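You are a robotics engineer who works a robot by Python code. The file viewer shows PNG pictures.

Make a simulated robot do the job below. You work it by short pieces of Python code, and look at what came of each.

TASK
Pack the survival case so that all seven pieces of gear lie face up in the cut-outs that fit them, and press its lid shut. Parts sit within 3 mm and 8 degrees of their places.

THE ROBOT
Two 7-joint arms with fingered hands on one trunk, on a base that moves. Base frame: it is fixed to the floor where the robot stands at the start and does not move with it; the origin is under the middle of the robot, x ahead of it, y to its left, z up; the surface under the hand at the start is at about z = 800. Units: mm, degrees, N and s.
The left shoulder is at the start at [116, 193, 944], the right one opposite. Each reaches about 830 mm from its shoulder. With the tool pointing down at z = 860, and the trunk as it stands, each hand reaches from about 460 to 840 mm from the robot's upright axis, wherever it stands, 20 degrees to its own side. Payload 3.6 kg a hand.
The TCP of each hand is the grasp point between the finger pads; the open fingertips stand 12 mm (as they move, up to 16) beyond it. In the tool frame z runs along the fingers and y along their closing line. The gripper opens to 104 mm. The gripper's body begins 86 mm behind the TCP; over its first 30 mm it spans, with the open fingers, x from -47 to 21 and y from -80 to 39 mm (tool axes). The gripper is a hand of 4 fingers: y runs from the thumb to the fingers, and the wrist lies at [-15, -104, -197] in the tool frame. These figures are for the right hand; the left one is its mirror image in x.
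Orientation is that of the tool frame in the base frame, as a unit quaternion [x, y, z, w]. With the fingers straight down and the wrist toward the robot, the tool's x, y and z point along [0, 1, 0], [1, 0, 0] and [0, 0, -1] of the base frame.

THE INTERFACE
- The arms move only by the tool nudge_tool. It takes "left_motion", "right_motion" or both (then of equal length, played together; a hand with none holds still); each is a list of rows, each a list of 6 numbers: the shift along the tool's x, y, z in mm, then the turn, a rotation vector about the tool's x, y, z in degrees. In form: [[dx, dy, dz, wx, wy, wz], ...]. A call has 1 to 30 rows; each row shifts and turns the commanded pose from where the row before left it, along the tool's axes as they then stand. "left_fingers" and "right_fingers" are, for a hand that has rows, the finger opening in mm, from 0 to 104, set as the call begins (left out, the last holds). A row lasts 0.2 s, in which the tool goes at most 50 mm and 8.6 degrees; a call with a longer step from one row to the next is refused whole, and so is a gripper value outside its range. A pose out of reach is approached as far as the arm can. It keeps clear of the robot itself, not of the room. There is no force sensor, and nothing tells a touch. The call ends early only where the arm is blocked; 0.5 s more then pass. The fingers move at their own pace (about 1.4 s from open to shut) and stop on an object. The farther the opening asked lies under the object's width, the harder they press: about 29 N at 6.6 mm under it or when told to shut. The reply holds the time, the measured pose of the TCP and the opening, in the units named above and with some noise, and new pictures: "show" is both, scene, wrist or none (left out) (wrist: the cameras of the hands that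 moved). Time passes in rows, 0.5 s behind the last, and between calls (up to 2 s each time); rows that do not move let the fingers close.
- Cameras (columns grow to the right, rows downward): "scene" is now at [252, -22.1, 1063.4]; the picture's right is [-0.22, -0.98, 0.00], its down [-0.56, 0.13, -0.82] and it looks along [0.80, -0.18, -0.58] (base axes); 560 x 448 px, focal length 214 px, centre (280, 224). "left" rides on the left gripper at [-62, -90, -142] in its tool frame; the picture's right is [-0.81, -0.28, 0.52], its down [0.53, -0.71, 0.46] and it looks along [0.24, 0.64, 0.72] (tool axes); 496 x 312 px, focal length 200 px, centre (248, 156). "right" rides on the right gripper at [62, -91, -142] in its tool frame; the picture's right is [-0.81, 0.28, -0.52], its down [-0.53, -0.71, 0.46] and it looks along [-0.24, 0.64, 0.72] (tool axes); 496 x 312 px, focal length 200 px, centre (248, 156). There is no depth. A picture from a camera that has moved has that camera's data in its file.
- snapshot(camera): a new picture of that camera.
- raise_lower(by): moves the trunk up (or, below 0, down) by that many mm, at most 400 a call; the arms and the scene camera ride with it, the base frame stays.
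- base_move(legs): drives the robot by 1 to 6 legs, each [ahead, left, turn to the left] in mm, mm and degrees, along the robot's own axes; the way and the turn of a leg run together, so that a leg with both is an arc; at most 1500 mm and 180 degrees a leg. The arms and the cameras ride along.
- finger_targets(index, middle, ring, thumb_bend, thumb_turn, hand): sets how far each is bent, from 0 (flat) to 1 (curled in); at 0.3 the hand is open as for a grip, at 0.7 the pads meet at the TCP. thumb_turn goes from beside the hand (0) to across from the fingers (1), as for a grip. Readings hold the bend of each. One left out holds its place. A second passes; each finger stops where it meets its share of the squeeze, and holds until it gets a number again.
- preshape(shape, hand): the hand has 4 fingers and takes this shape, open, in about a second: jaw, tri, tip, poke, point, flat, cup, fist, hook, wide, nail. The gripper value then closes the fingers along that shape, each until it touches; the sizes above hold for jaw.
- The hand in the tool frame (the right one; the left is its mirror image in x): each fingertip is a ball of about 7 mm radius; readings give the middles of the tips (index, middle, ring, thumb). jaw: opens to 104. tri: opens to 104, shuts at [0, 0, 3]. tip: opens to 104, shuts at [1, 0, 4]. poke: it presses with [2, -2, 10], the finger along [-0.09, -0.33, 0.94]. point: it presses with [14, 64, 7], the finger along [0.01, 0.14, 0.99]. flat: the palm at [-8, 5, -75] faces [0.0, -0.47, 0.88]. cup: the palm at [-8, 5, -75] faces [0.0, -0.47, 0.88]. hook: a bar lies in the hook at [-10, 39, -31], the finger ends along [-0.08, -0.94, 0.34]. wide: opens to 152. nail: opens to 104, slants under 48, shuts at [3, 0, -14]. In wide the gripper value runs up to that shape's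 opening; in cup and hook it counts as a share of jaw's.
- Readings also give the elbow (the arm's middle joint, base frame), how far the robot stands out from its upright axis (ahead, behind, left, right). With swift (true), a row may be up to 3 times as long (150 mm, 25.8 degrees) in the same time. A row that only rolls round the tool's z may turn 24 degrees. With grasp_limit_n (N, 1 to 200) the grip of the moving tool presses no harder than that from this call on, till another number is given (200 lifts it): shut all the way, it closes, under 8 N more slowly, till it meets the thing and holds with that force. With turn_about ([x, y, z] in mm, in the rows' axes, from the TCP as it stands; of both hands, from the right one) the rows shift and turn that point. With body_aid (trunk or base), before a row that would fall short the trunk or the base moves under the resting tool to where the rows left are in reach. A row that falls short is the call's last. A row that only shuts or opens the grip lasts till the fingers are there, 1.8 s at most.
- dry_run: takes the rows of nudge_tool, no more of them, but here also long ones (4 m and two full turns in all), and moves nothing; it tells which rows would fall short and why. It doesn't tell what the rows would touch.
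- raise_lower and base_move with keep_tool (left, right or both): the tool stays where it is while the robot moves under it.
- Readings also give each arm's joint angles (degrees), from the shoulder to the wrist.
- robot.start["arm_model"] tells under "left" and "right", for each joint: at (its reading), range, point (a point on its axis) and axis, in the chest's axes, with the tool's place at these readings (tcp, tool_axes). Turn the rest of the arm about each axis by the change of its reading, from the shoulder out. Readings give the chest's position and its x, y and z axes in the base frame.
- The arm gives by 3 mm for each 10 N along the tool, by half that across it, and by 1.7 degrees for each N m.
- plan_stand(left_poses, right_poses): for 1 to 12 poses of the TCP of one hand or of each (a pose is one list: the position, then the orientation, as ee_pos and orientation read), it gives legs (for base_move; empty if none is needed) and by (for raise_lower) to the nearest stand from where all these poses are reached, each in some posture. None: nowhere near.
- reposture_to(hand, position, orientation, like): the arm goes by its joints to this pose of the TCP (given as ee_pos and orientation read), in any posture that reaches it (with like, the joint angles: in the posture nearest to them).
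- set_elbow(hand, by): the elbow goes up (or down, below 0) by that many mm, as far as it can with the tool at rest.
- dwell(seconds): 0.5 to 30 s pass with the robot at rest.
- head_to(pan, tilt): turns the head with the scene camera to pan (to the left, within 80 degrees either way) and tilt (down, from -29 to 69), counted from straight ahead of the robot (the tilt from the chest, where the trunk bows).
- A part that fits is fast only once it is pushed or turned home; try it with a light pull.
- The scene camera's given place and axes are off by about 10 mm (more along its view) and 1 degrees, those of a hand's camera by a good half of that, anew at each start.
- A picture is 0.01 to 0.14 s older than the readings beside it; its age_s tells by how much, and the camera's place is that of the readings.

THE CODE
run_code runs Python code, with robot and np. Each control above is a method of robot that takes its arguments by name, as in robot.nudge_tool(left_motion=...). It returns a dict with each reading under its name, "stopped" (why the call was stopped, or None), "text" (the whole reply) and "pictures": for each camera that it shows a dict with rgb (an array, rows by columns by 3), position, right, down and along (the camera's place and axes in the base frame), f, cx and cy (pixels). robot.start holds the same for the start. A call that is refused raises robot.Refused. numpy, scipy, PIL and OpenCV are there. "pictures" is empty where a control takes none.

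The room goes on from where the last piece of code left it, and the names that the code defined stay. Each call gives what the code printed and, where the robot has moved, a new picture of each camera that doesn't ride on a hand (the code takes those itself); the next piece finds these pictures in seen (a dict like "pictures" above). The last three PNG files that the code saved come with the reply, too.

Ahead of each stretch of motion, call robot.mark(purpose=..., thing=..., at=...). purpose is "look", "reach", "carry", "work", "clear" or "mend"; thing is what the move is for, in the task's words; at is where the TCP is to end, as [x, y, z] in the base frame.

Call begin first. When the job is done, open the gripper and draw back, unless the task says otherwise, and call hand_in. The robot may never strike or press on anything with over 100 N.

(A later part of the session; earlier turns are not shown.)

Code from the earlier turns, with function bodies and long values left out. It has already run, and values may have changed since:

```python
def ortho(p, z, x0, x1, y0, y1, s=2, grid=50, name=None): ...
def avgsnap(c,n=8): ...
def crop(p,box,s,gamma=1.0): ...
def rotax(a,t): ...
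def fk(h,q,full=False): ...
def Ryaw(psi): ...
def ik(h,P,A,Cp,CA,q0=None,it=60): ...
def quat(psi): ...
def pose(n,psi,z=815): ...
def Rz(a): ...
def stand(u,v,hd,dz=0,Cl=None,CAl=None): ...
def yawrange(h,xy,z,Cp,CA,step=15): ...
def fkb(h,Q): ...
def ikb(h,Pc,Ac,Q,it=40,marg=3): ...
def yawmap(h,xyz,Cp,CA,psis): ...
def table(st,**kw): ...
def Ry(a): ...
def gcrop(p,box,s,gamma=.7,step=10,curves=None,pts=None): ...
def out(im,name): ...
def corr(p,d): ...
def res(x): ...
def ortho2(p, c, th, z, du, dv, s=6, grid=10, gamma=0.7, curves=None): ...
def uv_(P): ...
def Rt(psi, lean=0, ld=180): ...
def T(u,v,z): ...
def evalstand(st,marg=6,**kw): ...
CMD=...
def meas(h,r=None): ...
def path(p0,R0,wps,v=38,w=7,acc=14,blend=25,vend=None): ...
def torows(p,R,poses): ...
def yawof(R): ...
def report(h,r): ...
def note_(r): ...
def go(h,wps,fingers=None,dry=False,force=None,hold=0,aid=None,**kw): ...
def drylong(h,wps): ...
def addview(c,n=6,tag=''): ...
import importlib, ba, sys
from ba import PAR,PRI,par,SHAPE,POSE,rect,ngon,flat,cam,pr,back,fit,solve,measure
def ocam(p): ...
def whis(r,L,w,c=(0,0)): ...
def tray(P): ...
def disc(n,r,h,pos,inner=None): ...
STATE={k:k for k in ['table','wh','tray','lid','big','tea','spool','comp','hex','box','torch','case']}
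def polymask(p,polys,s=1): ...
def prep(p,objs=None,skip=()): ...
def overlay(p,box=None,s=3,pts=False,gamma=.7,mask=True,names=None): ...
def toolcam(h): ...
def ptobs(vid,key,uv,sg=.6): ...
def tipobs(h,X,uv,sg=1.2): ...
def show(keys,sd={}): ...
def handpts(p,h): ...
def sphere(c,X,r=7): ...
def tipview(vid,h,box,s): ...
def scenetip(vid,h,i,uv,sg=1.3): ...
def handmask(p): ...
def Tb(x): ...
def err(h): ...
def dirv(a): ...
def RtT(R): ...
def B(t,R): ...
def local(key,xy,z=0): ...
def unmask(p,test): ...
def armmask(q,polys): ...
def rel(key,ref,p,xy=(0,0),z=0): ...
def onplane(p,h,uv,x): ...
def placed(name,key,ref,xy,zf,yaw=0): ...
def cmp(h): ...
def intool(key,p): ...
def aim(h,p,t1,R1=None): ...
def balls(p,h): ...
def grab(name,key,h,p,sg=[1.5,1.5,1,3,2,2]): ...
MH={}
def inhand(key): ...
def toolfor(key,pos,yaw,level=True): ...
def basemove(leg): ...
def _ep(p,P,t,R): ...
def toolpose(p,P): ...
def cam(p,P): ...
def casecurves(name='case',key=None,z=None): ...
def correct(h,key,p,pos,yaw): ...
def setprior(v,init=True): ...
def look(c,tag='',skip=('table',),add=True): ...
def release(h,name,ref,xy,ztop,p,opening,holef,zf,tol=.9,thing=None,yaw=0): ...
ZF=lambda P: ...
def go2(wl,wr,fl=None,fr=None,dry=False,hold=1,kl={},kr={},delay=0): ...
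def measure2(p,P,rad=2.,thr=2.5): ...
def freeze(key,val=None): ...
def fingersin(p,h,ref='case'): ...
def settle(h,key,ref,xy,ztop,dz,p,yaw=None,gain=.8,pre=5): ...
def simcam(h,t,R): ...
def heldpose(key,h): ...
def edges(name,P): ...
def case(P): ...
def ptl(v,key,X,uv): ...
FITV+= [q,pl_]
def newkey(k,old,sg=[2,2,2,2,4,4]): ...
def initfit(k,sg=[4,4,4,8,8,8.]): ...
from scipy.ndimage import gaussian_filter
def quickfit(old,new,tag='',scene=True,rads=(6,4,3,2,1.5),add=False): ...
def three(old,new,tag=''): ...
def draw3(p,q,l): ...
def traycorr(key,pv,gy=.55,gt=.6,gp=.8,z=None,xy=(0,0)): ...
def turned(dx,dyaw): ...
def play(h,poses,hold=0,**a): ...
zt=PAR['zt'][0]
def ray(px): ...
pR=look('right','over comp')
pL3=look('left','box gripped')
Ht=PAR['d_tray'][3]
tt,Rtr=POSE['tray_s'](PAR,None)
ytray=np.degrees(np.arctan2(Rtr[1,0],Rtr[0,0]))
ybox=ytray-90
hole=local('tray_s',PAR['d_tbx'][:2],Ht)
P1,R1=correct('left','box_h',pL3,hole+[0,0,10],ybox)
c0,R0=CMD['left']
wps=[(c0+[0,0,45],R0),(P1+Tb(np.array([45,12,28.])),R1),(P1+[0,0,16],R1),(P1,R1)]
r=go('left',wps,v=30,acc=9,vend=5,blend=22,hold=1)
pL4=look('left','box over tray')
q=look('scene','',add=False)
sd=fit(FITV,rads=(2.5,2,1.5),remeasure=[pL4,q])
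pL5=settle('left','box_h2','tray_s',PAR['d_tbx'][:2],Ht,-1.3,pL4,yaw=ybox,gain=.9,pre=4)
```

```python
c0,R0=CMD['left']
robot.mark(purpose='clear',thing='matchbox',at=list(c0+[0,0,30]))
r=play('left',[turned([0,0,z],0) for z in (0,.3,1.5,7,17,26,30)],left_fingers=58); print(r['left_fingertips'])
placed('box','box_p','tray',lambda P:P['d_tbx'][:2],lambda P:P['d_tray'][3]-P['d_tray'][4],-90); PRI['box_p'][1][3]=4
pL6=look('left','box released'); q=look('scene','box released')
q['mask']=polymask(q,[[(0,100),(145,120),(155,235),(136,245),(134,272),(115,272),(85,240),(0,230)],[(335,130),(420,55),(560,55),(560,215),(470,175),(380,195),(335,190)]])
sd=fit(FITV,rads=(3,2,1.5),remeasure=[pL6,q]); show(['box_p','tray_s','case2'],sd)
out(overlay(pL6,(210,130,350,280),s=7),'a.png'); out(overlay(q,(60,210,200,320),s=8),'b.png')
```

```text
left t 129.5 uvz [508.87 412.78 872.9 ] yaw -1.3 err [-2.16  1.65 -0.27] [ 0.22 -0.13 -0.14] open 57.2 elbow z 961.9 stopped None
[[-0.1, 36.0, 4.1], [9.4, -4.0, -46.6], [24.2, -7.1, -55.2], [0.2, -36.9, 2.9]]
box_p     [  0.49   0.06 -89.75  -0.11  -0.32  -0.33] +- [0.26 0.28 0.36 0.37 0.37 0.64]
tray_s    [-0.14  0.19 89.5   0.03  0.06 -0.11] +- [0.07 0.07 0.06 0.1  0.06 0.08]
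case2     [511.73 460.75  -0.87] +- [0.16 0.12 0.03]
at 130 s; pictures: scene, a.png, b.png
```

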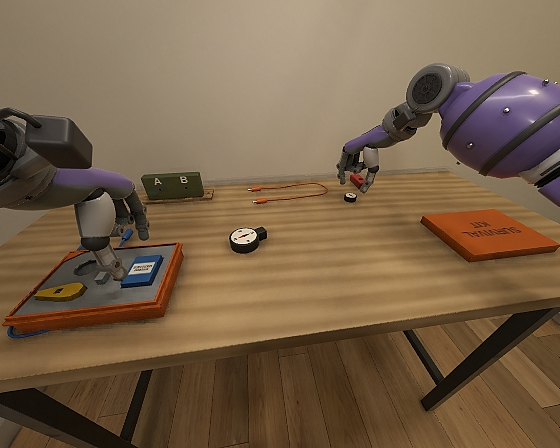

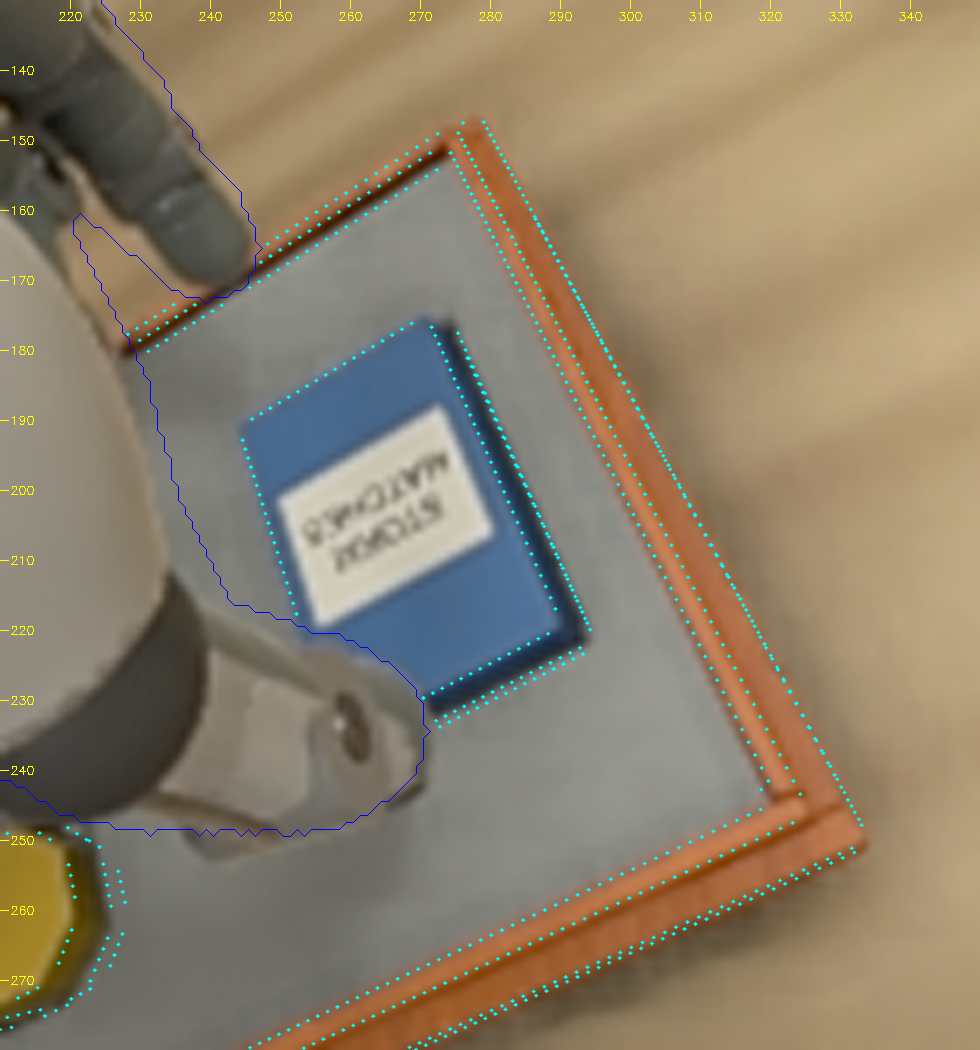

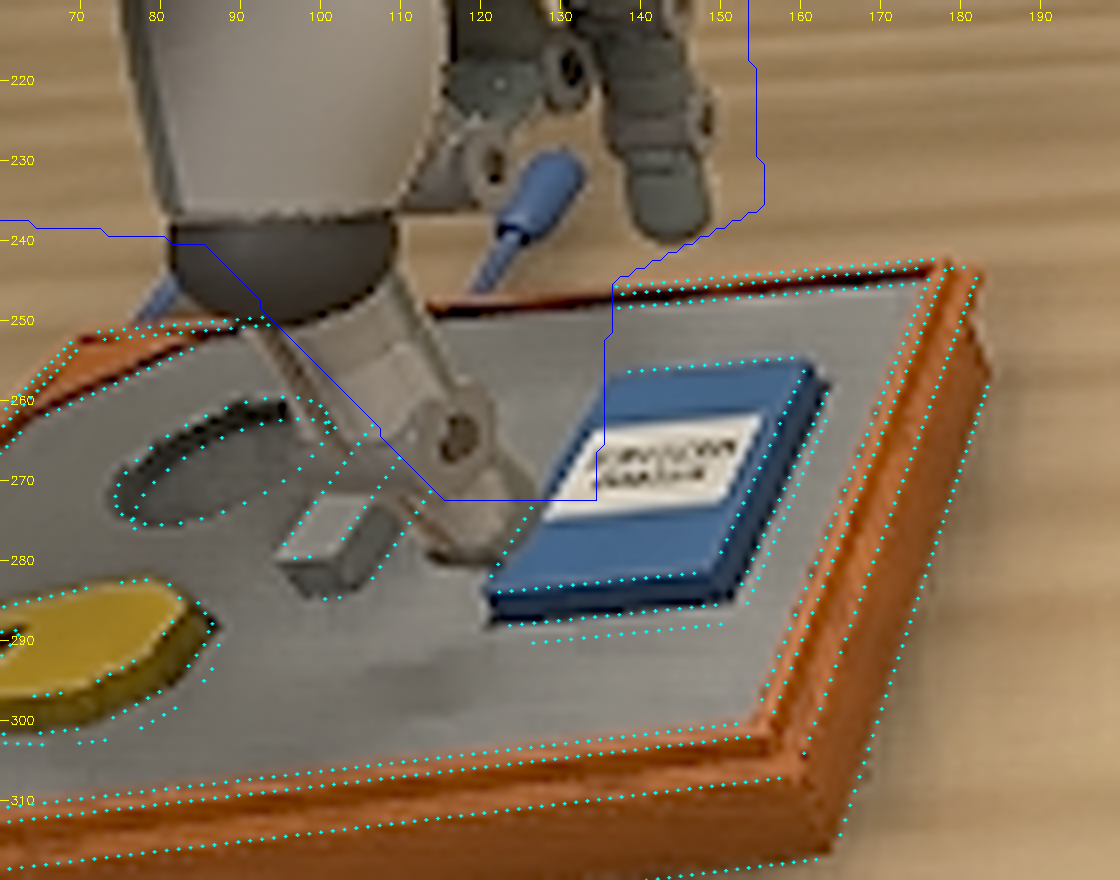

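```python
def simcam(h,t,R):
    s=1 if h=='right' else -1
    C=t+R@np.array([62*s,-91,-142]); A=np.array([[-0.81,0.28*s,-0.52*s],[-0.53*s,-0.71,0.46],[-0.24*s,0.64,0.72]])
    return lambda X:(lambda d:np.round(np.array([248,156])+200*d[:,:2]/d[:,2:]))(((np.atleast_2d(X)-C)@R)@A.T)
cs=np.array([local('case2',(a,b),27.3) for a,b in [(-61.5,86.6),(61.5,86.6),(61.5,-86.6),(-61.5,-86.6)]]+[local('tray_s',PAR['d_tco'][:2],Ht)])
for (u,v,z,y) in [(620,640,875,-60),(630,620,860,-60),(640,600,860,-45),(640,610,860,-70),(620,640,860,-80)]:
    print((u,v,z,y),simcam('left',np.array([u,v,z]),RtT(Rt(y)))(cs).tolist())
    drylong('left',[(T(u,v,z),Rt(y))])
```

```text
(620, 640, 875, -60) [[471.0, 104.0], [316.0, 129.0], [319.0, 34.0], [427.0, -10.0], [354.0, 84.0]]
every row is in reach
left fingertips at the last pose, as now bent (base frame): [[813.0, 342.0, 870.0], [816.0, 383.0, 921.0], [831.0, 388.0, 929.0], [802.0, 414.0, 871.0]]
(630, 620, 860, -60) [[508.0, 108.0], [321.0, 135.0], [324.0, 30.0], [446.0, -20.0], [365.0, 85.0]]
every row is in reach
left fingertips at the last pose, as now bent (base frame): [[815.0, 319.0, 855.0], [818.0, 360.0, 906.0], [833.0, 366.0, 914.0], [804.0, 392.0, 856.0]]
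(640, 600, 860, -45) [[619.0, 213.0], [347.0, 168.0], [386.0, 29.0], [590.0, -15.0], [418.0, 120.0]]
every row is in reach
left fingertips at the last pose, as now bent (base frame): [[827.0, 300.0, 855.0], [819.0, 340.0, 906.0], [832.0, 349.0, 914.0], [797.0, 367.0, 856.0]]
(640, 610, 860, -70) [[489.0, 87.0], [319.0, 135.0], [301.0, 40.0], [402.0, -12.0], [352.0, 83.0]]
every row is in reach
left fingertips at the last pose, as now bent (base frame): [[815.0, 306.0, 855.0], [825.0, 346.0, 906.0], [841.0, 349.0, 914.0], [816.0, 379.0, 856.0]]
(620, 640, 860, -80) [[398.0, 63.0], [283.0, 120.0], [260.0, 49.0], [332.0, 2.0], [303.0, 76.0]]
every row is in reach
left fingertips at the last pose, as now bent (base frame): [[801.0, 342.0, 855.0], [817.0, 379.0, 906.0], [834.0, 379.0, 914.0], [815.0, 414.0, 856.0]]
at 130 s; pictures: scene
```

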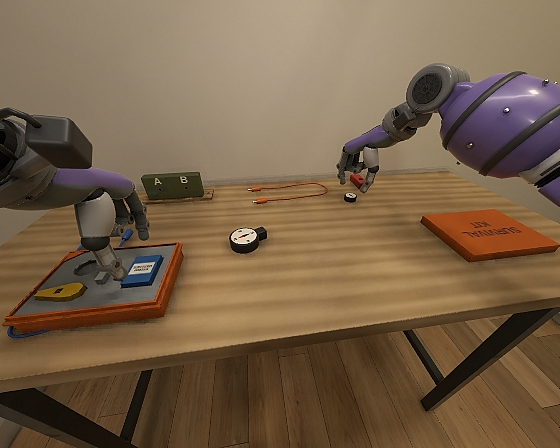

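```python
t0,R0_=ba.toolpose(pR,PAR); o=POSE['comp'](PAR,pR)[0]; oi=R0_.T@(o-t0); print(oi)
t1=t0+R0_@np.array([oi[0],oi[1]+.5,0]); t1[2]=t0[2]-29.2
P1,R1=aim('right',pR,t1)
robot.mark(purpose='reach',thing='compass',at=list(P1))
wl=[(T(530,455,888),Rt(-12)),(T(625,635,868),Rt(-60))]
wr=[(P1+[0,0,14],R1),(P1,R1)]
r=go2(wl,wr,kl=dict(v=34,acc=11),kr=dict(v=10,acc=5,vend=2.5,blend=6),delay=-4,hold=0)
pR2=look('right','at comp'); pLk=look('left','left park 2')
sd=fit(FITV,rads=(2.5,1.5),remeasure=[pR2,pLk]); intool('comp',pR2); balls(pR2,'right'); show(['box_p','tray_s','case2','wh_p','d_tco'],sd)
out(overlay(pR2,(190,140,300,260),s=8),'a.png'); out(overlay(pLk,(280,0,496,170),s=6),'b.png')
```

```text
[-0.95  1.88 43.74]
left t 132.3 uvz [622.67 636.74 867.4 ] yaw -60.1 err [-2.33  1.74 -0.6 ] [ 0.21  0.25 -0.05] open 57.2 elbow z 949.6 stopped None
right t 132.3 uvz [720.16   5.23 815.3 ] yaw 30.2 err [-0.92  1.7  -0.65] [ 0.26 -0.22  0.24] open 43.3 elbow z 926.7 stopped None
comp in tool frame [-0.53 -1.12 14.9 ] tool [719.61   4.34 813.77]
ball centres [[744.97  19.02 809.16]
 [693.37 -10.81 810.47]] over table [10.3  11.61]
box_p     [  0.42   0.22 -89.87   0.03  -0.32  -0.04] +- [0.15 0.15 0.3  0.16 0.29 0.37]
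tray_s    [-0.32  0.17 89.61  0.14  0.04  0.07] +- [0.05 0.06 0.05 0.07 0.05 0.07]
case2     [511.76 460.71  -0.88] +- [0.15 0.12 0.03]
wh_p      [-0.05 -0.65  1.33  0.03 -0.91 -0.34] +- [0.16 0.11 0.15 0.21 0.41 0.19]
d_tco     [ 37.18 -19.81  15.91] +- [0.06 0.07 0.04]
at 132 s; pictures: scene, a.png, b.png
```

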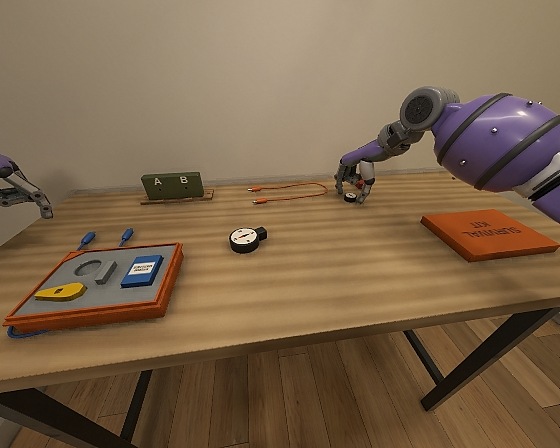

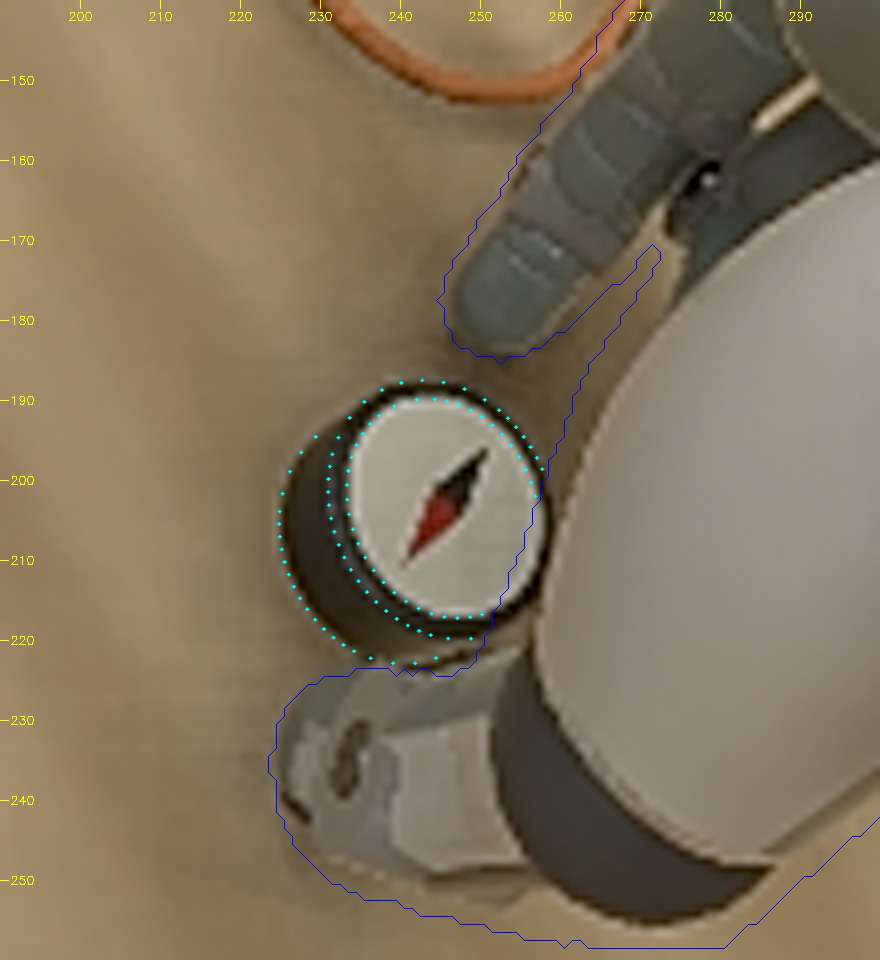

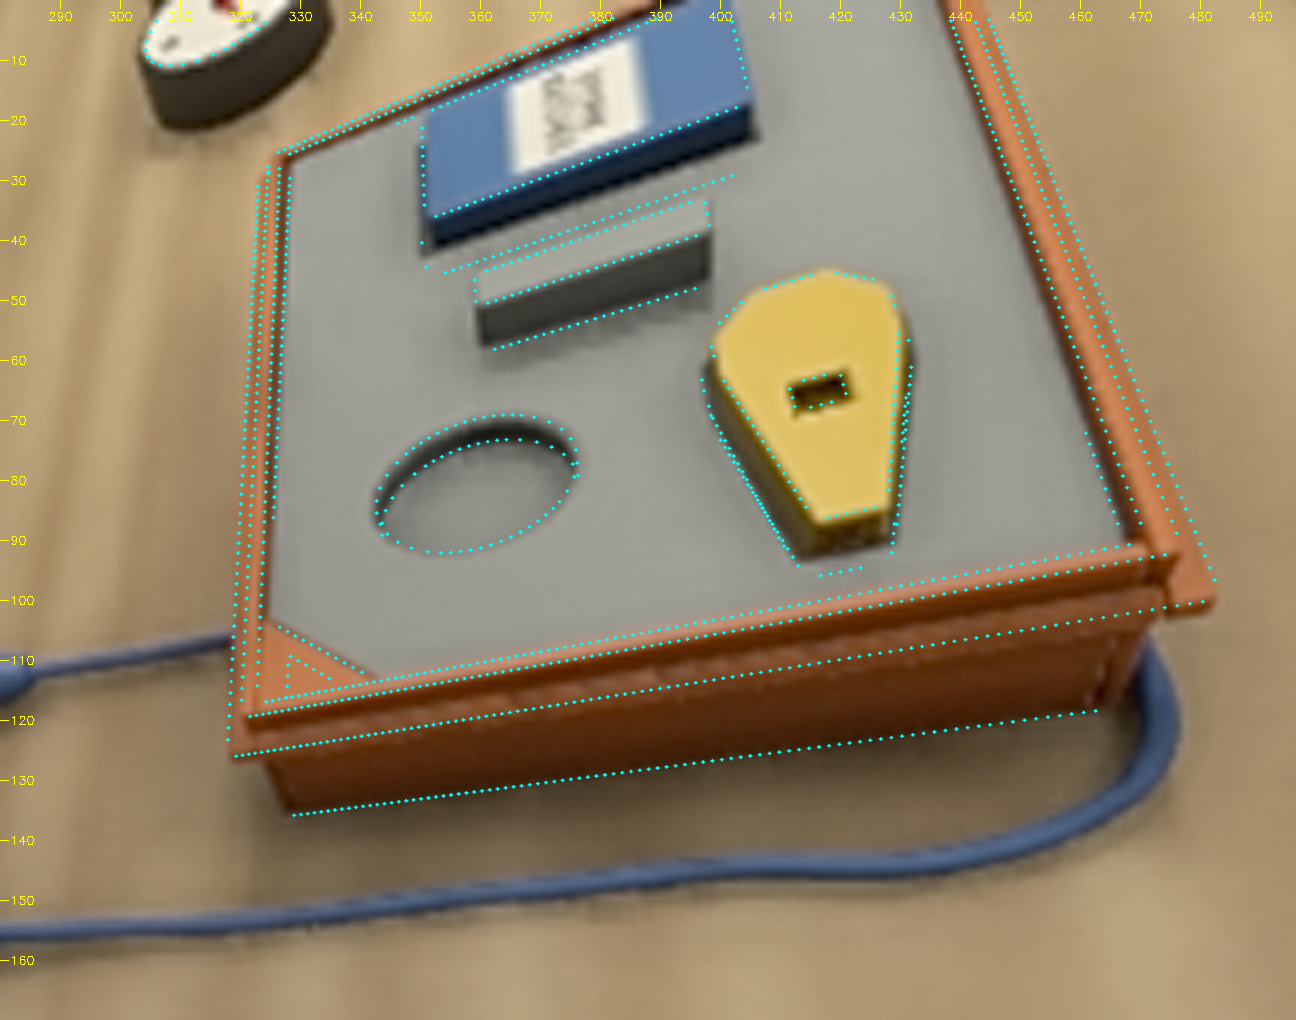

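```python
r=go('right',[],fingers=0,force=10,hold=3); print(r['right_fingertips'])
grab('comp','comp_h','right',pR2,sg=[1.5,3,1,.1,2,2])
pR3=look('right','comp gripped'); sd=fit(FITV,rads=(5,3,2,1.5),remeasure=[pR3]); show(['comp_h'],sd)
out(overlay(pR3,(190,140,300,260),s=8),'a.png')
```

```text
right t 134.2 uvz [720.22   5.36 815.2 ] yaw 30.2 err [-0.86  1.83 -0.75] [ 0.26 -0.22  0.24] open 25.7 elbow z 926.7 stopped None
[[0.6, 19.0, 3.8], [-8.0, -3.7, -53.9], [-25.0, -6.6, -62.7], [0.1, -20.3, 2.8]]
comp_h [-0.53 -1.12 14.9   0.    0.    0.  ]
comp_h    [-0.71  0.55 14.63  0.   -0.46 -0.6 ] +- [0.39 0.62 0.85 0.1  1.45 1.07]
at 134 s; pictures: scene, a.png
```

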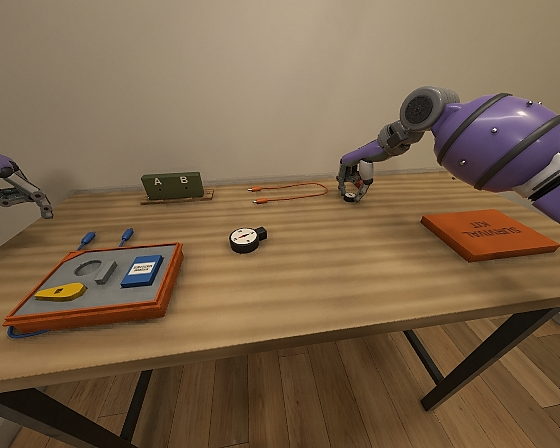

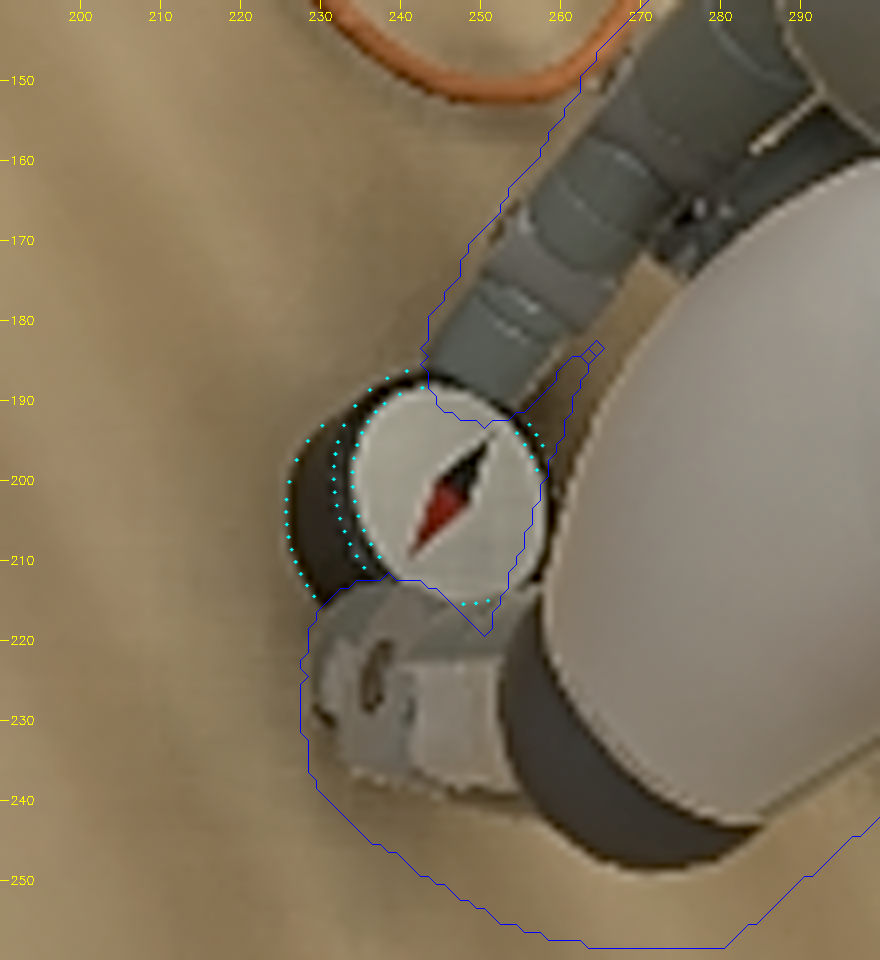

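```python
S=ba.samples(pLk,PAR,2.)
print(S.keys()); print({k:(v.shape if hasattr(v,'shape') else v) for k,v in S['wh'].items()})
print(PAR['d_wh'],PAR['d_twh'],PAR['d_hd'])
tc,Rc_=POSE['case2'](PAR,None)
im=ortho2(ocam(pLk),tc[:2]+np.array([0,25]),PAR['case2'][2],zt+37.5,45,45,s=9)
out(im,'a.png')
hole=local('tray_s',PAR['d_tco'][:2],Ht); print(hole, Rc_.T@(hole-tc))
```

```text
dict_keys(['wh', 'tray', 'big', 'box', 'case'])
{'idx': (70,), 't': (70,), 'uv': (70, 2), 'n': (70, 2), 'tg': (70, 2), 'tw': (70,), 'part': (70,), 'K': (70,)}
[11.03 40.27  4.03 12.31 14.85] [28.23 26.93 12.68 40.86  5.87] [-0.24  0.11  4.5  17.23 10.44]
[532.07 497.58 829.63] [19.74 37.19 30.77]
at 134 s; pictures: a.png
```

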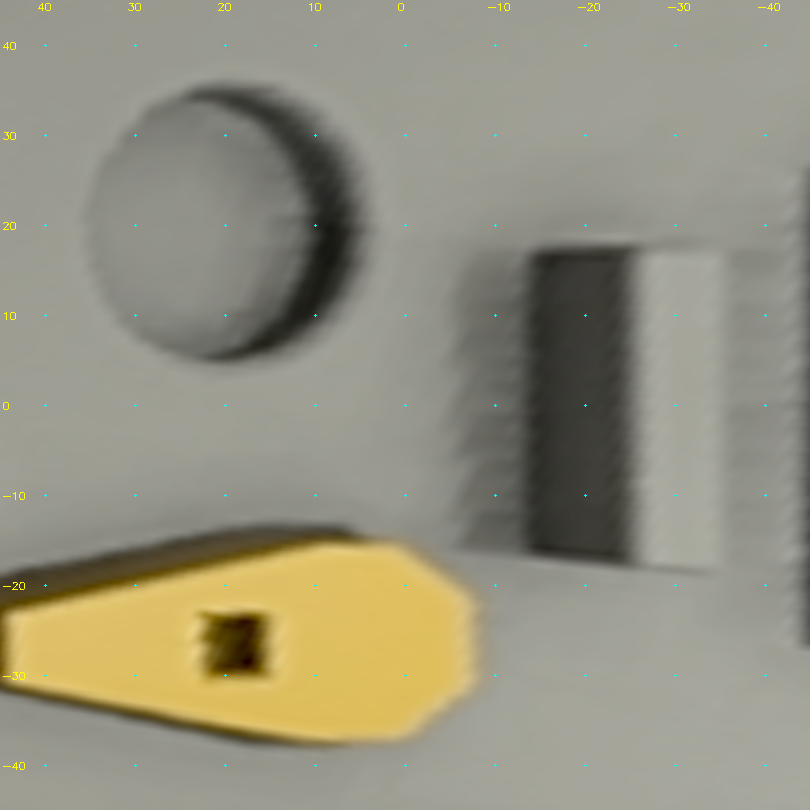

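```python
o,Ro=POSE['comp_h'](PAR,pR3); yc=np.degrees(np.arctan2(Ro[1,0],Ro[0,0]))+10
P1,R1=correct('right','comp_h',pR3,hole+[0,0,11],yc); print(uv_(P1),yawof(R1))
c0,R0=CMD['right']
wps=[(c0+Tb(np.array([-4,10,45.])),R0),(T(690,90,880),Rt(32)),(P1+Tb(np.array([22,-55,30.])),R1),(P1+[0,0,15],R1),(P1,R1)]
kw=dict(v=40,acc=11,vend=6,blend=24)
go('right',wps,dry=True,**kw)
robot.mark(purpose='carry',thing='compass',at=list(P1-[0,0,12]))
r=go('right',wps,hold=1,**kw); print(r['right_fingertips'])
par('comp_h2',PAR['comp_h'].copy(),[1,1,1,.1,3,3]); MH['comp_h2']=MH['comp_h']; ba.HELD['comp_h2']='right'; heldpose('comp_h2','right'); STATE['comp']='comp_h2'
pR4=look('right','comp over tray'); l=look('left','',add=False); l['with']={'right':pR4}; q=look('scene','',add=False); q['with']={'right':pR4}
out(overlay(pR4,(150,110,320,280),s=6),'a.png'); out(overlay(l,(300,0,460,140),s=7),'b.png'); out(overlay(q,(30,210,170,320),s=7),'c.png')
```

```text
[532.37 497.04 857.42] 39.999999999999964
20 every row is in reach
right fingertips at the last pose, as now bent (base frame): [[693.0, 282.0, 854.0], [674.0, 266.0, 912.0], [677.0, 249.0, 921.0], [655.0, 268.0, 855.0]]
right t 138.7 uvz [532.62 498.8  857.8 ] yaw 39.8 err [0.25 1.76 0.38] [ 0.55  0.17 -0.2 ] open 25.8 elbow z 985.5 stopped None
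[[0.6, 19.0, 3.8], [-7.7, -2.1, -58.4], [-26.6, -4.4, -66.7], [0.7, -19.6, 2.3]]
at 139 s; pictures: scene, a.png, b.png, c.png
```

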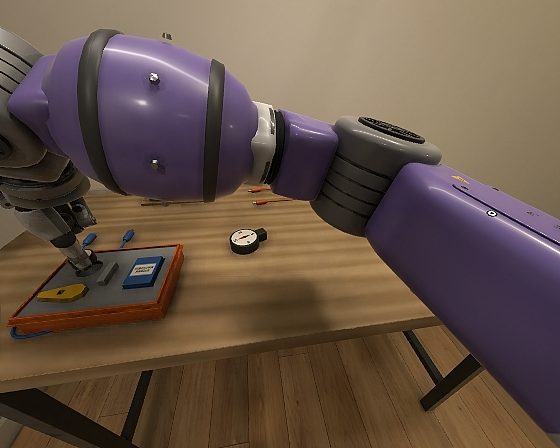

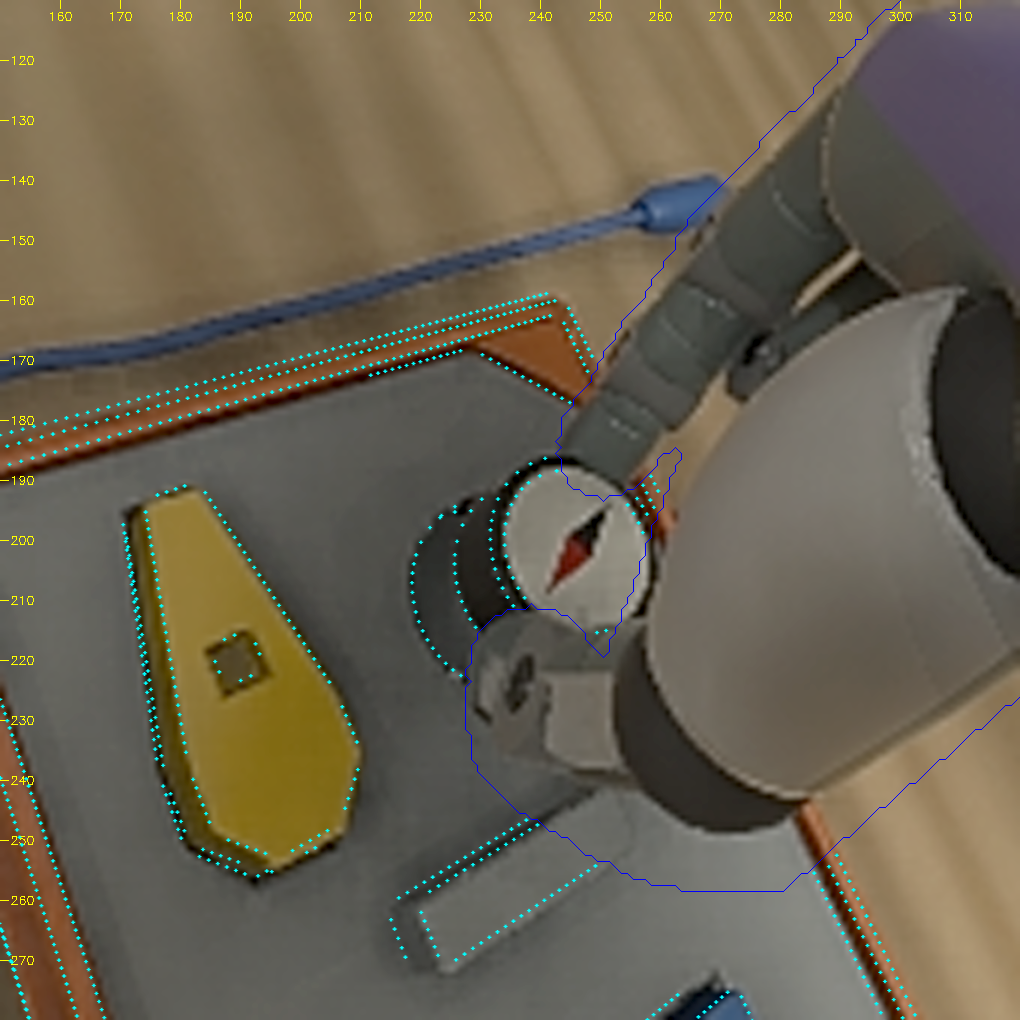

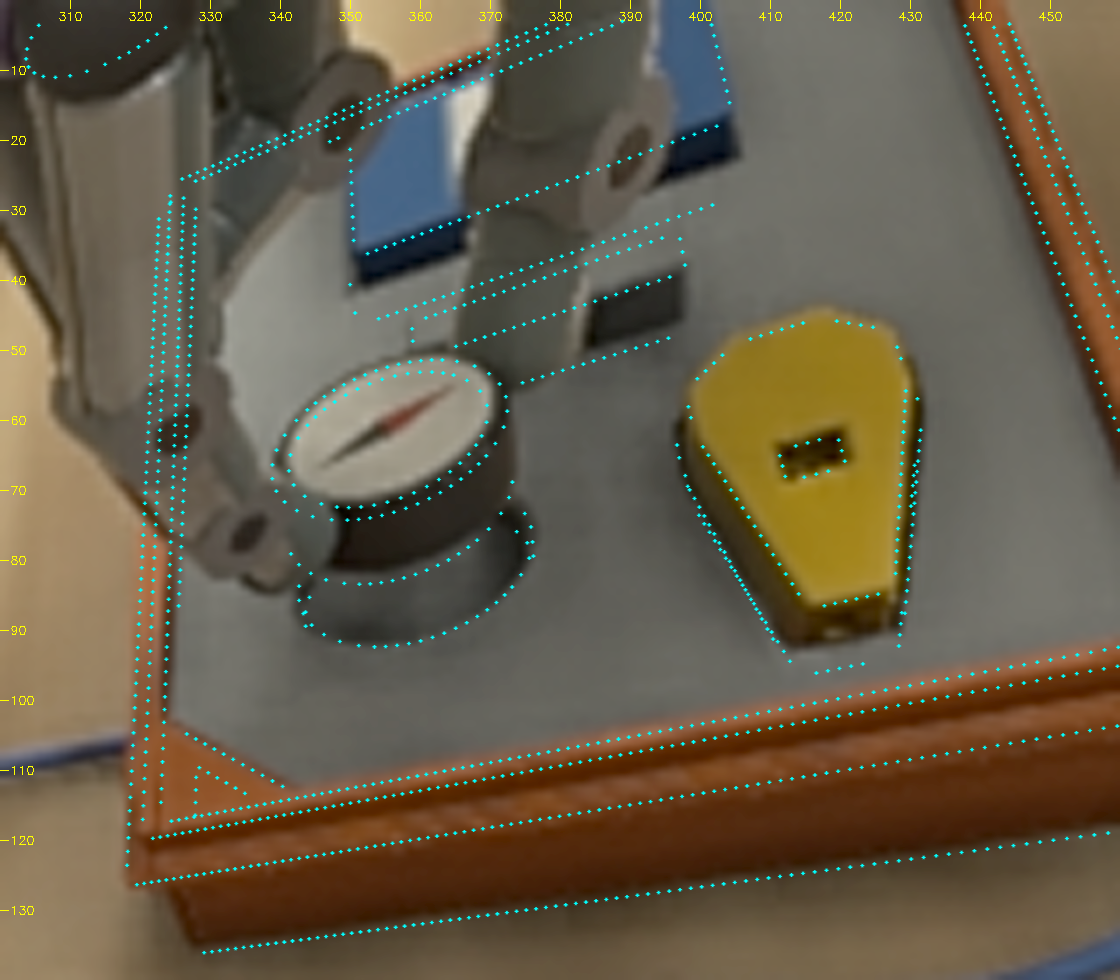

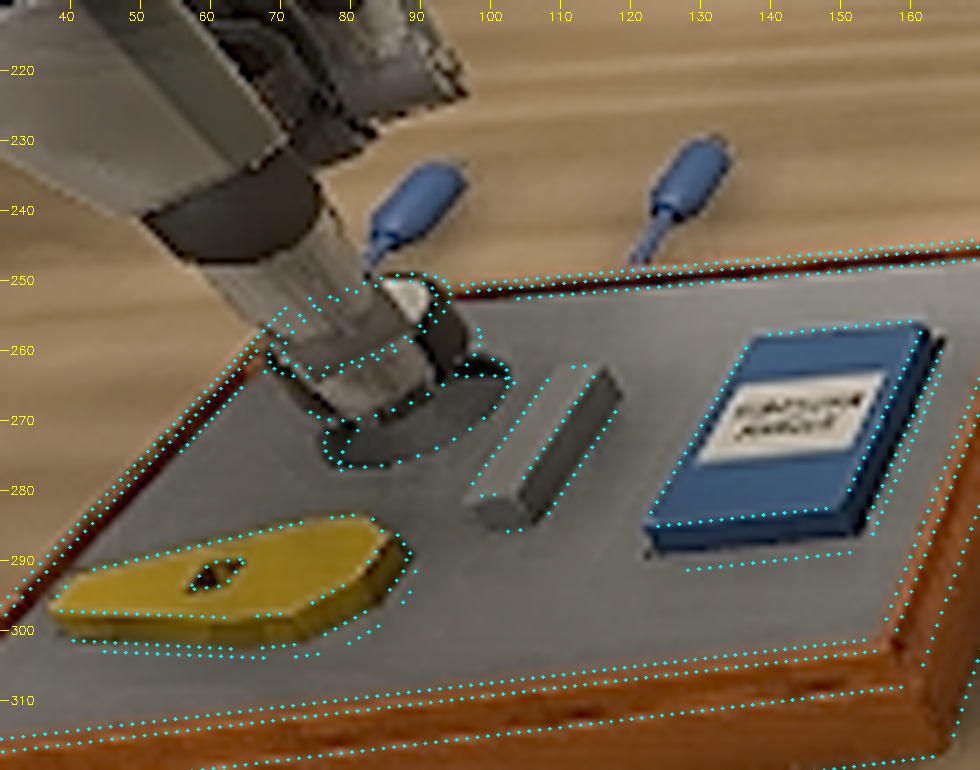

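```python
def addmask(v,polys): v['mask']=v['mask']|polymask(v,polys).astype(bool) if 'mask' in v else polymask(v,polys)
l['mask']=l['mask'].astype(bool)
addmask(l,[[(290,0),(358,0),(357,22),(345,28),(334,45),(337,60),(339,70),(349,72),(350,82),(340,87),(325,86),(300,60)],[(369,0),(398,0),(397,25),(386,36),(384,55),(372,56),(363,49),(364,20)]])
FITV.append(l)
sd=fit(FITV,rads=(2.5,2,1.5),remeasure=[pR4,l]); show(['comp_h2','tray_s','d_tco','d_comp','v%d'%pR4['id']],sd); rel('comp_h2','tray_s',pR4,PAR['d_tco'][:2],Ht)
out(overlay(pR4,(200,160,290,250),s=10),'a.png'); out(overlay(l,(320,30,400,110),s=11),'b.png')
```

```text
comp_h2   [ 0.13  0.54 13.54  0.    1.48 -1.39] +- [0.27 0.26 0.31 0.1  0.76 0.85]
tray_s    [-0.33  0.16 89.61  0.14 -0.01  0.04] +- [0.05 0.05 0.04 0.07 0.05 0.07]
d_tco     [ 37.22 -19.77  15.95] +- [0.06 0.07 0.04]
d_comp    [14.86 12.45 12.61] +- [0.03 0.09 0.03]
v117      [-0.68  0.59 -0.52  0.1   0.1   0.09] +- [0.15 0.15 0.16 0.08 0.07 0.05]
offset in tray_s frame [ 0.65 -0.31 12.91] yaw -78.93 tilt [-2.06  0.97]
at 139 s; pictures: a.png, b.png
```

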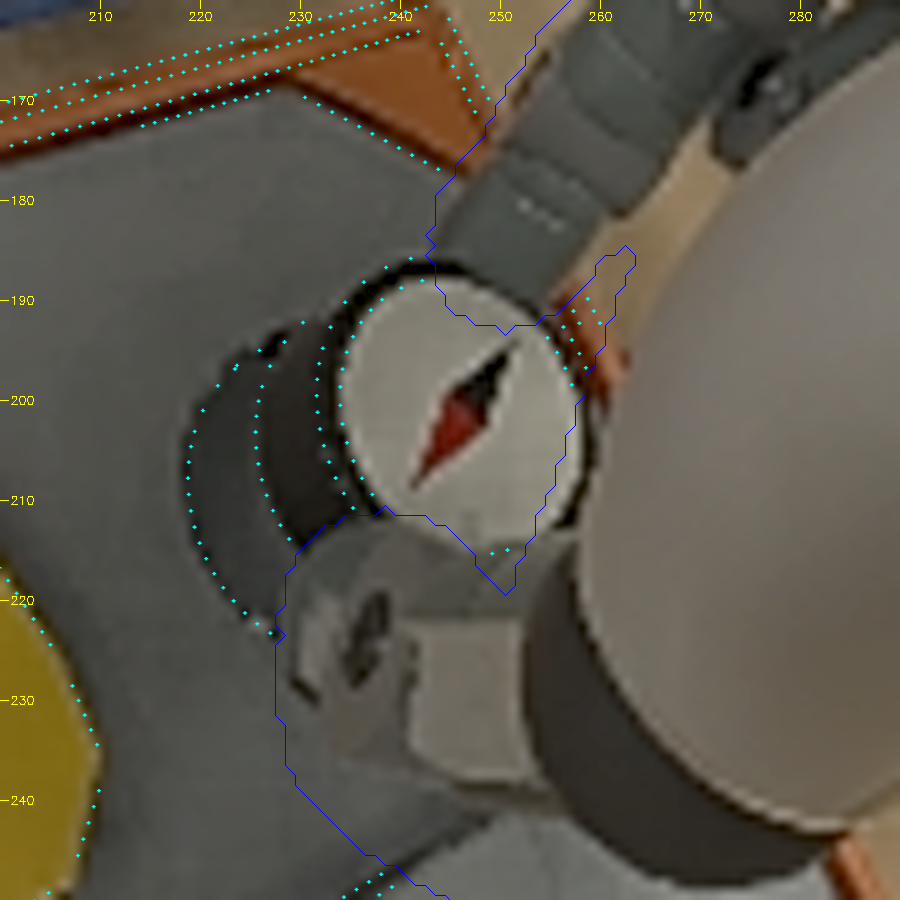

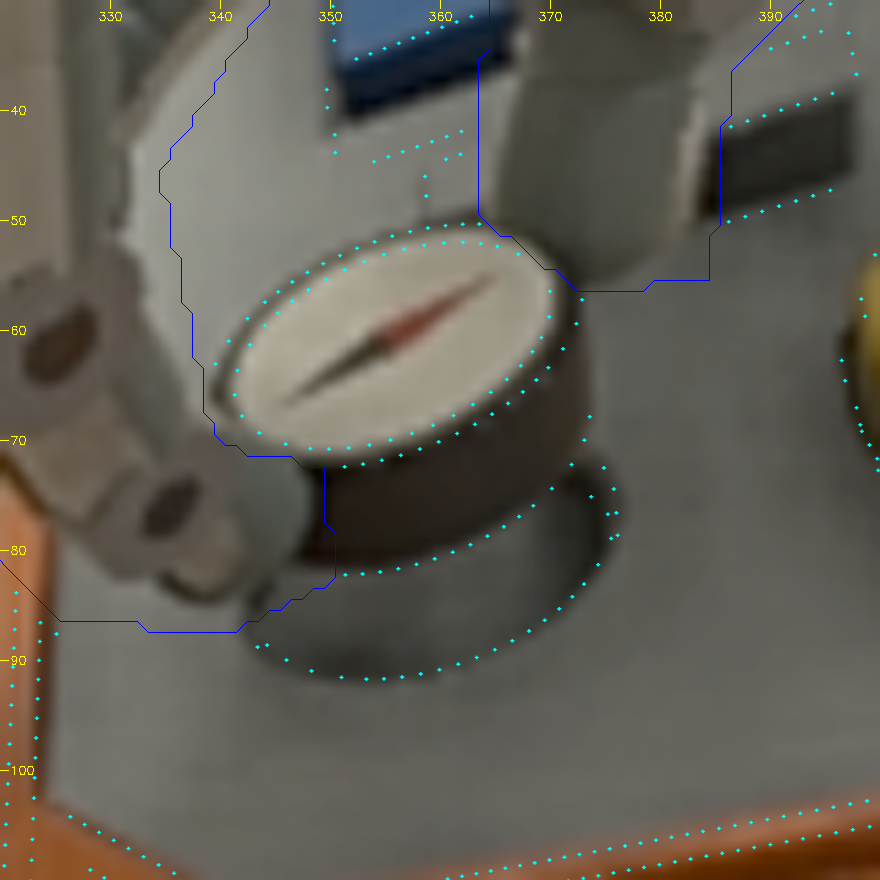

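```python
freeze('comp_h2')
pR5=settle('right','comp_h2','tray_s',PAR['d_tco'][:2],Ht,-1.2,pR4,gain=.9,pre=5)
l=look('left','',add=False); l['with']={'right':pR5}
out(overlay(pR5,(200,160,290,250),s=10),'a.png'); out(overlay(l,(320,30,400,110),s=11),'b.png')
```

```text
right t 140.2 uvz [531.34 497.67 844.8 ] yaw 40.0 err [-0.73  1.2   1.49] [ 0.2   0.28 -0.04] open 25.8 elbow z 975.8 stopped None
v120      [ 0.16 -1.17  0.3   0.07  0.23  0.23] +- [0.13 0.14 0.15 0.08 0.07 0.05]
offset in tray_s frame [ 0.18  0.74 -0.16] yaw -78.86 tilt [-1.59  0.73]
[[0.6, 19.0, 3.8], [-7.7, -2.1, -58.4], [-26.6, -4.4, -66.7], [0.7, -19.6, 2.3]]
fit-cmd [-0.95  0.88 -0.37]
at 140 s; pictures: scene, a.png, b.png
```

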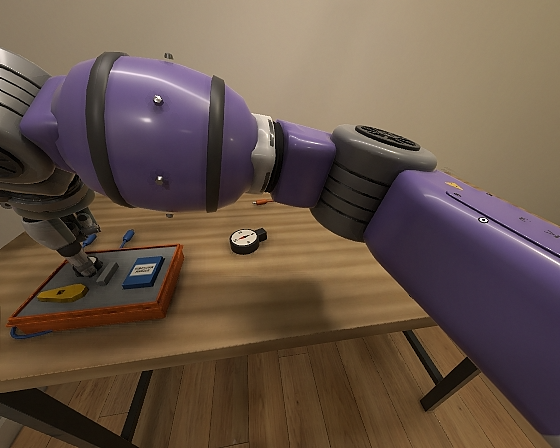

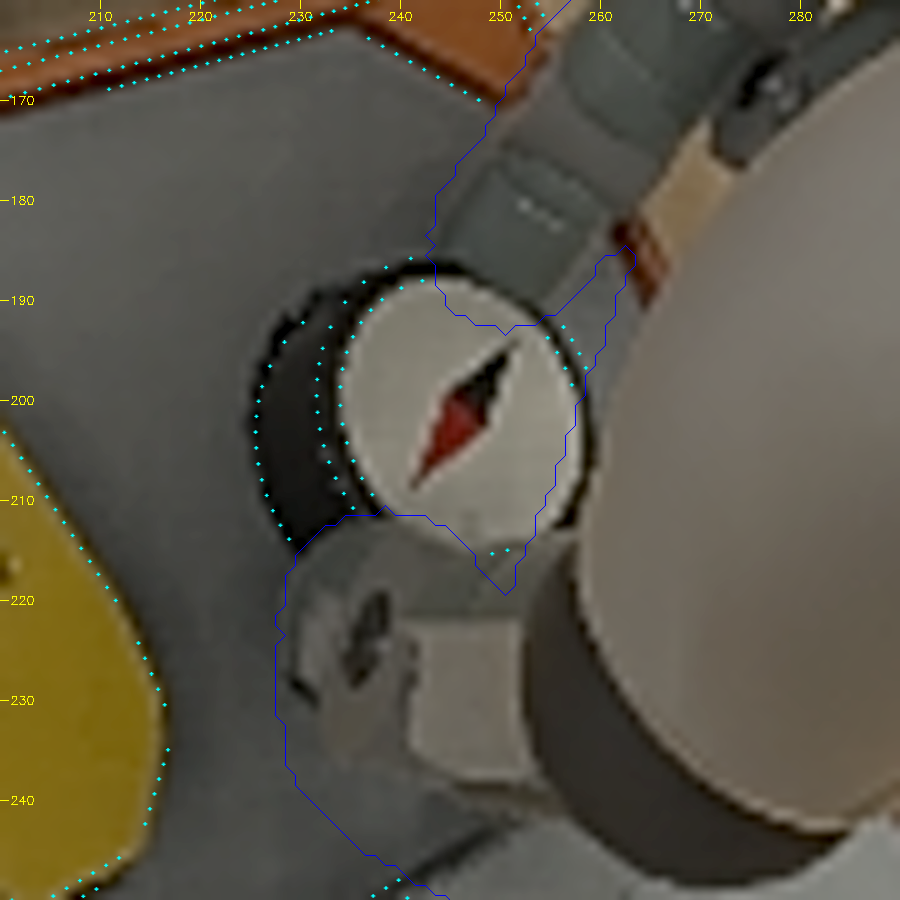

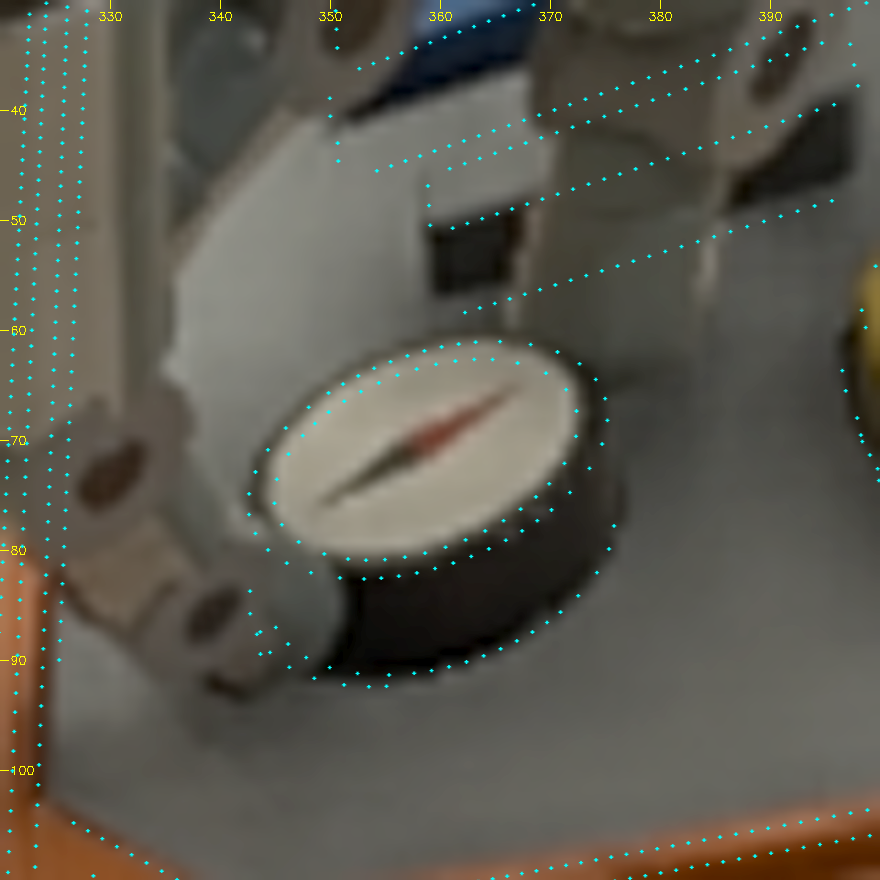

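```python
l['mask']=l['mask'].astype(bool)
addmask(l,[[(290,0),(362,0),(360,32),(348,42),(339,55),(340,70),(343,80),(353,82),(353,92),(342,97),(325,92),(300,70)],[(369,0),(400,0),(398,38),(388,48),(386,66),(375,68),(365,59),(366,20)]])
FITV.append(l)
sd=fit(FITV,rads=(2,1.5),remeasure=[l]); rel('comp_h2','tray_s',pR5,PAR['d_tco'][:2],Ht)
print(np.abs(gaussian_filter(pR5['f32']-pR4['f32'],(.7,.7,0)))[190:212,238:256].max())
print('fit-cmd',ba.toolpose(pR5,PAR)[0]-uv_(CMD['right'][0]),ba.toolpose(pR4,PAR)[0]-uv_(pR4['cmd']['right'][0]))
out(overlay(l,(320,30,400,110),s=11),'b.png')
```

```text
offset in tray_s frame [ 0.25  0.73 -0.36] yaw -78.86 tilt [-1.55  0.74]
27.139206
fit-cmd [-0.93  0.96 -0.5 ] [-0.25  0.68 -1.42]
at 140 s; pictures: b.png
```

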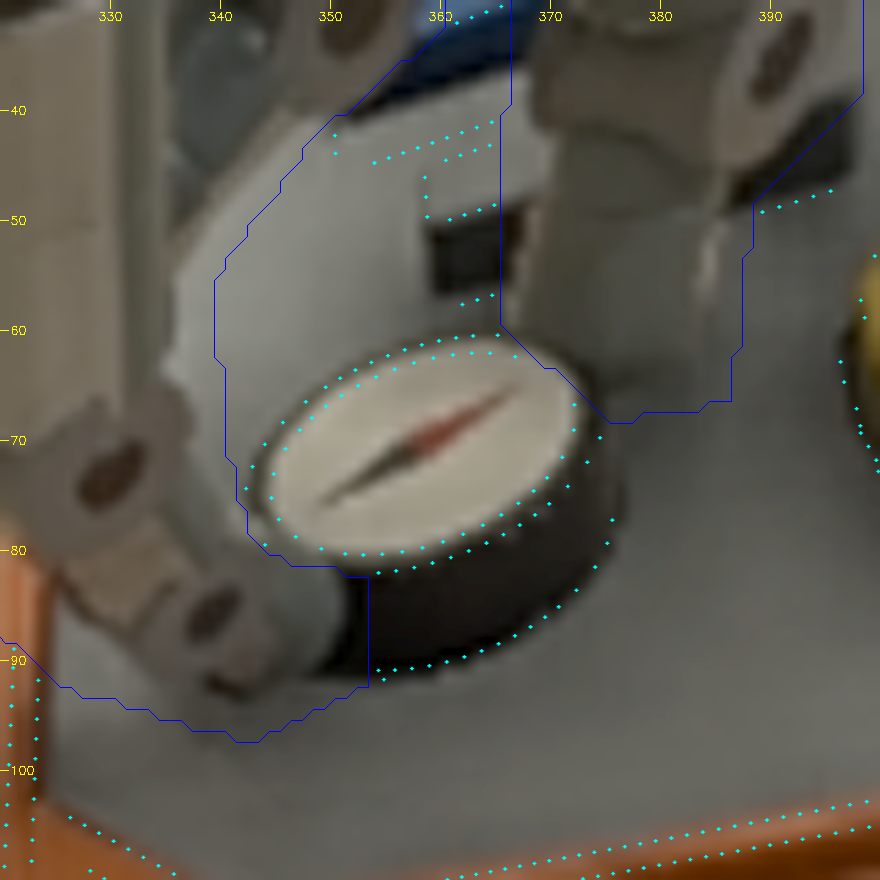

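```python
c0,R0=CMD['right']
r=play('right',[turned([.5,-.15,-.4],0),turned([.8,-.25,-1.0],0)])
p_=look('right','comp in 2',skip=('table','comp'),add=False); fit([p_],free=['v%d'%p_['id']],rads=(2,1.5)); rel('comp_h2','tray_s',p_,PAR['d_tco'][:2],Ht)
o,_=POSE['comp_h2'](PAR,p_); off=o-local('tray_s',PAR['d_tco'][:2],Ht); print(off)
if np.hypot(*off[:2])<.85 and off[2]<-.3:
    c0,R0=CMD['right']
    robot.mark(purpose='clear',thing='compass',at=list(c0+[0,0,35]))
    r=play('right',[turned([0,0,z],0) for z in (0,.3,1.5,7,18,29,35)],right_fingers=38); print(r['right_fingertips'])
    placed('comp','comp_p','tray',lambda P:P['d_tco'][:2],lambda P:P['d_tray'][3]-P['d_tray'][4],0); PRI['comp_p'][1][3]=4; PRI['comp_p'][1][2]=.1
    pR6=look('right','comp released'); l=look('left','',add=False)
    out(overlay(pR6,(150,130,320,300),s=6),'a.png'); out(overlay(l,(300,0,460,140),s=7),'b.png')
```

```text
right t 140.8 uvz [531.57 498.19 843.2 ] yaw 40.0 err [-1.3   1.97  0.89] [ 0.2   0.28 -0.04] open 25.8 elbow z 975.6 stopped None
offset in tray_s frame [ 0.16 -0.06 -1.23] yaw -78.84 tilt [-1.62  0.82]
[ 0.07  0.16 -1.23]
right t 143.5 uvz [532.22 497.05 878.  ] yaw 40.0 err [-0.64  0.83  0.69] [ 0.13  0.19 -0.04] open 38.7 elbow z 1005.5 stopped None
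[[0.0, 26.4, 3.5], [-9.3, -3.8, -46.7], [-24.7, -6.6, -54.8], [-0.4, -26.8, 3.4]]
at 143 s; pictures: scene, a.png, b.png
```

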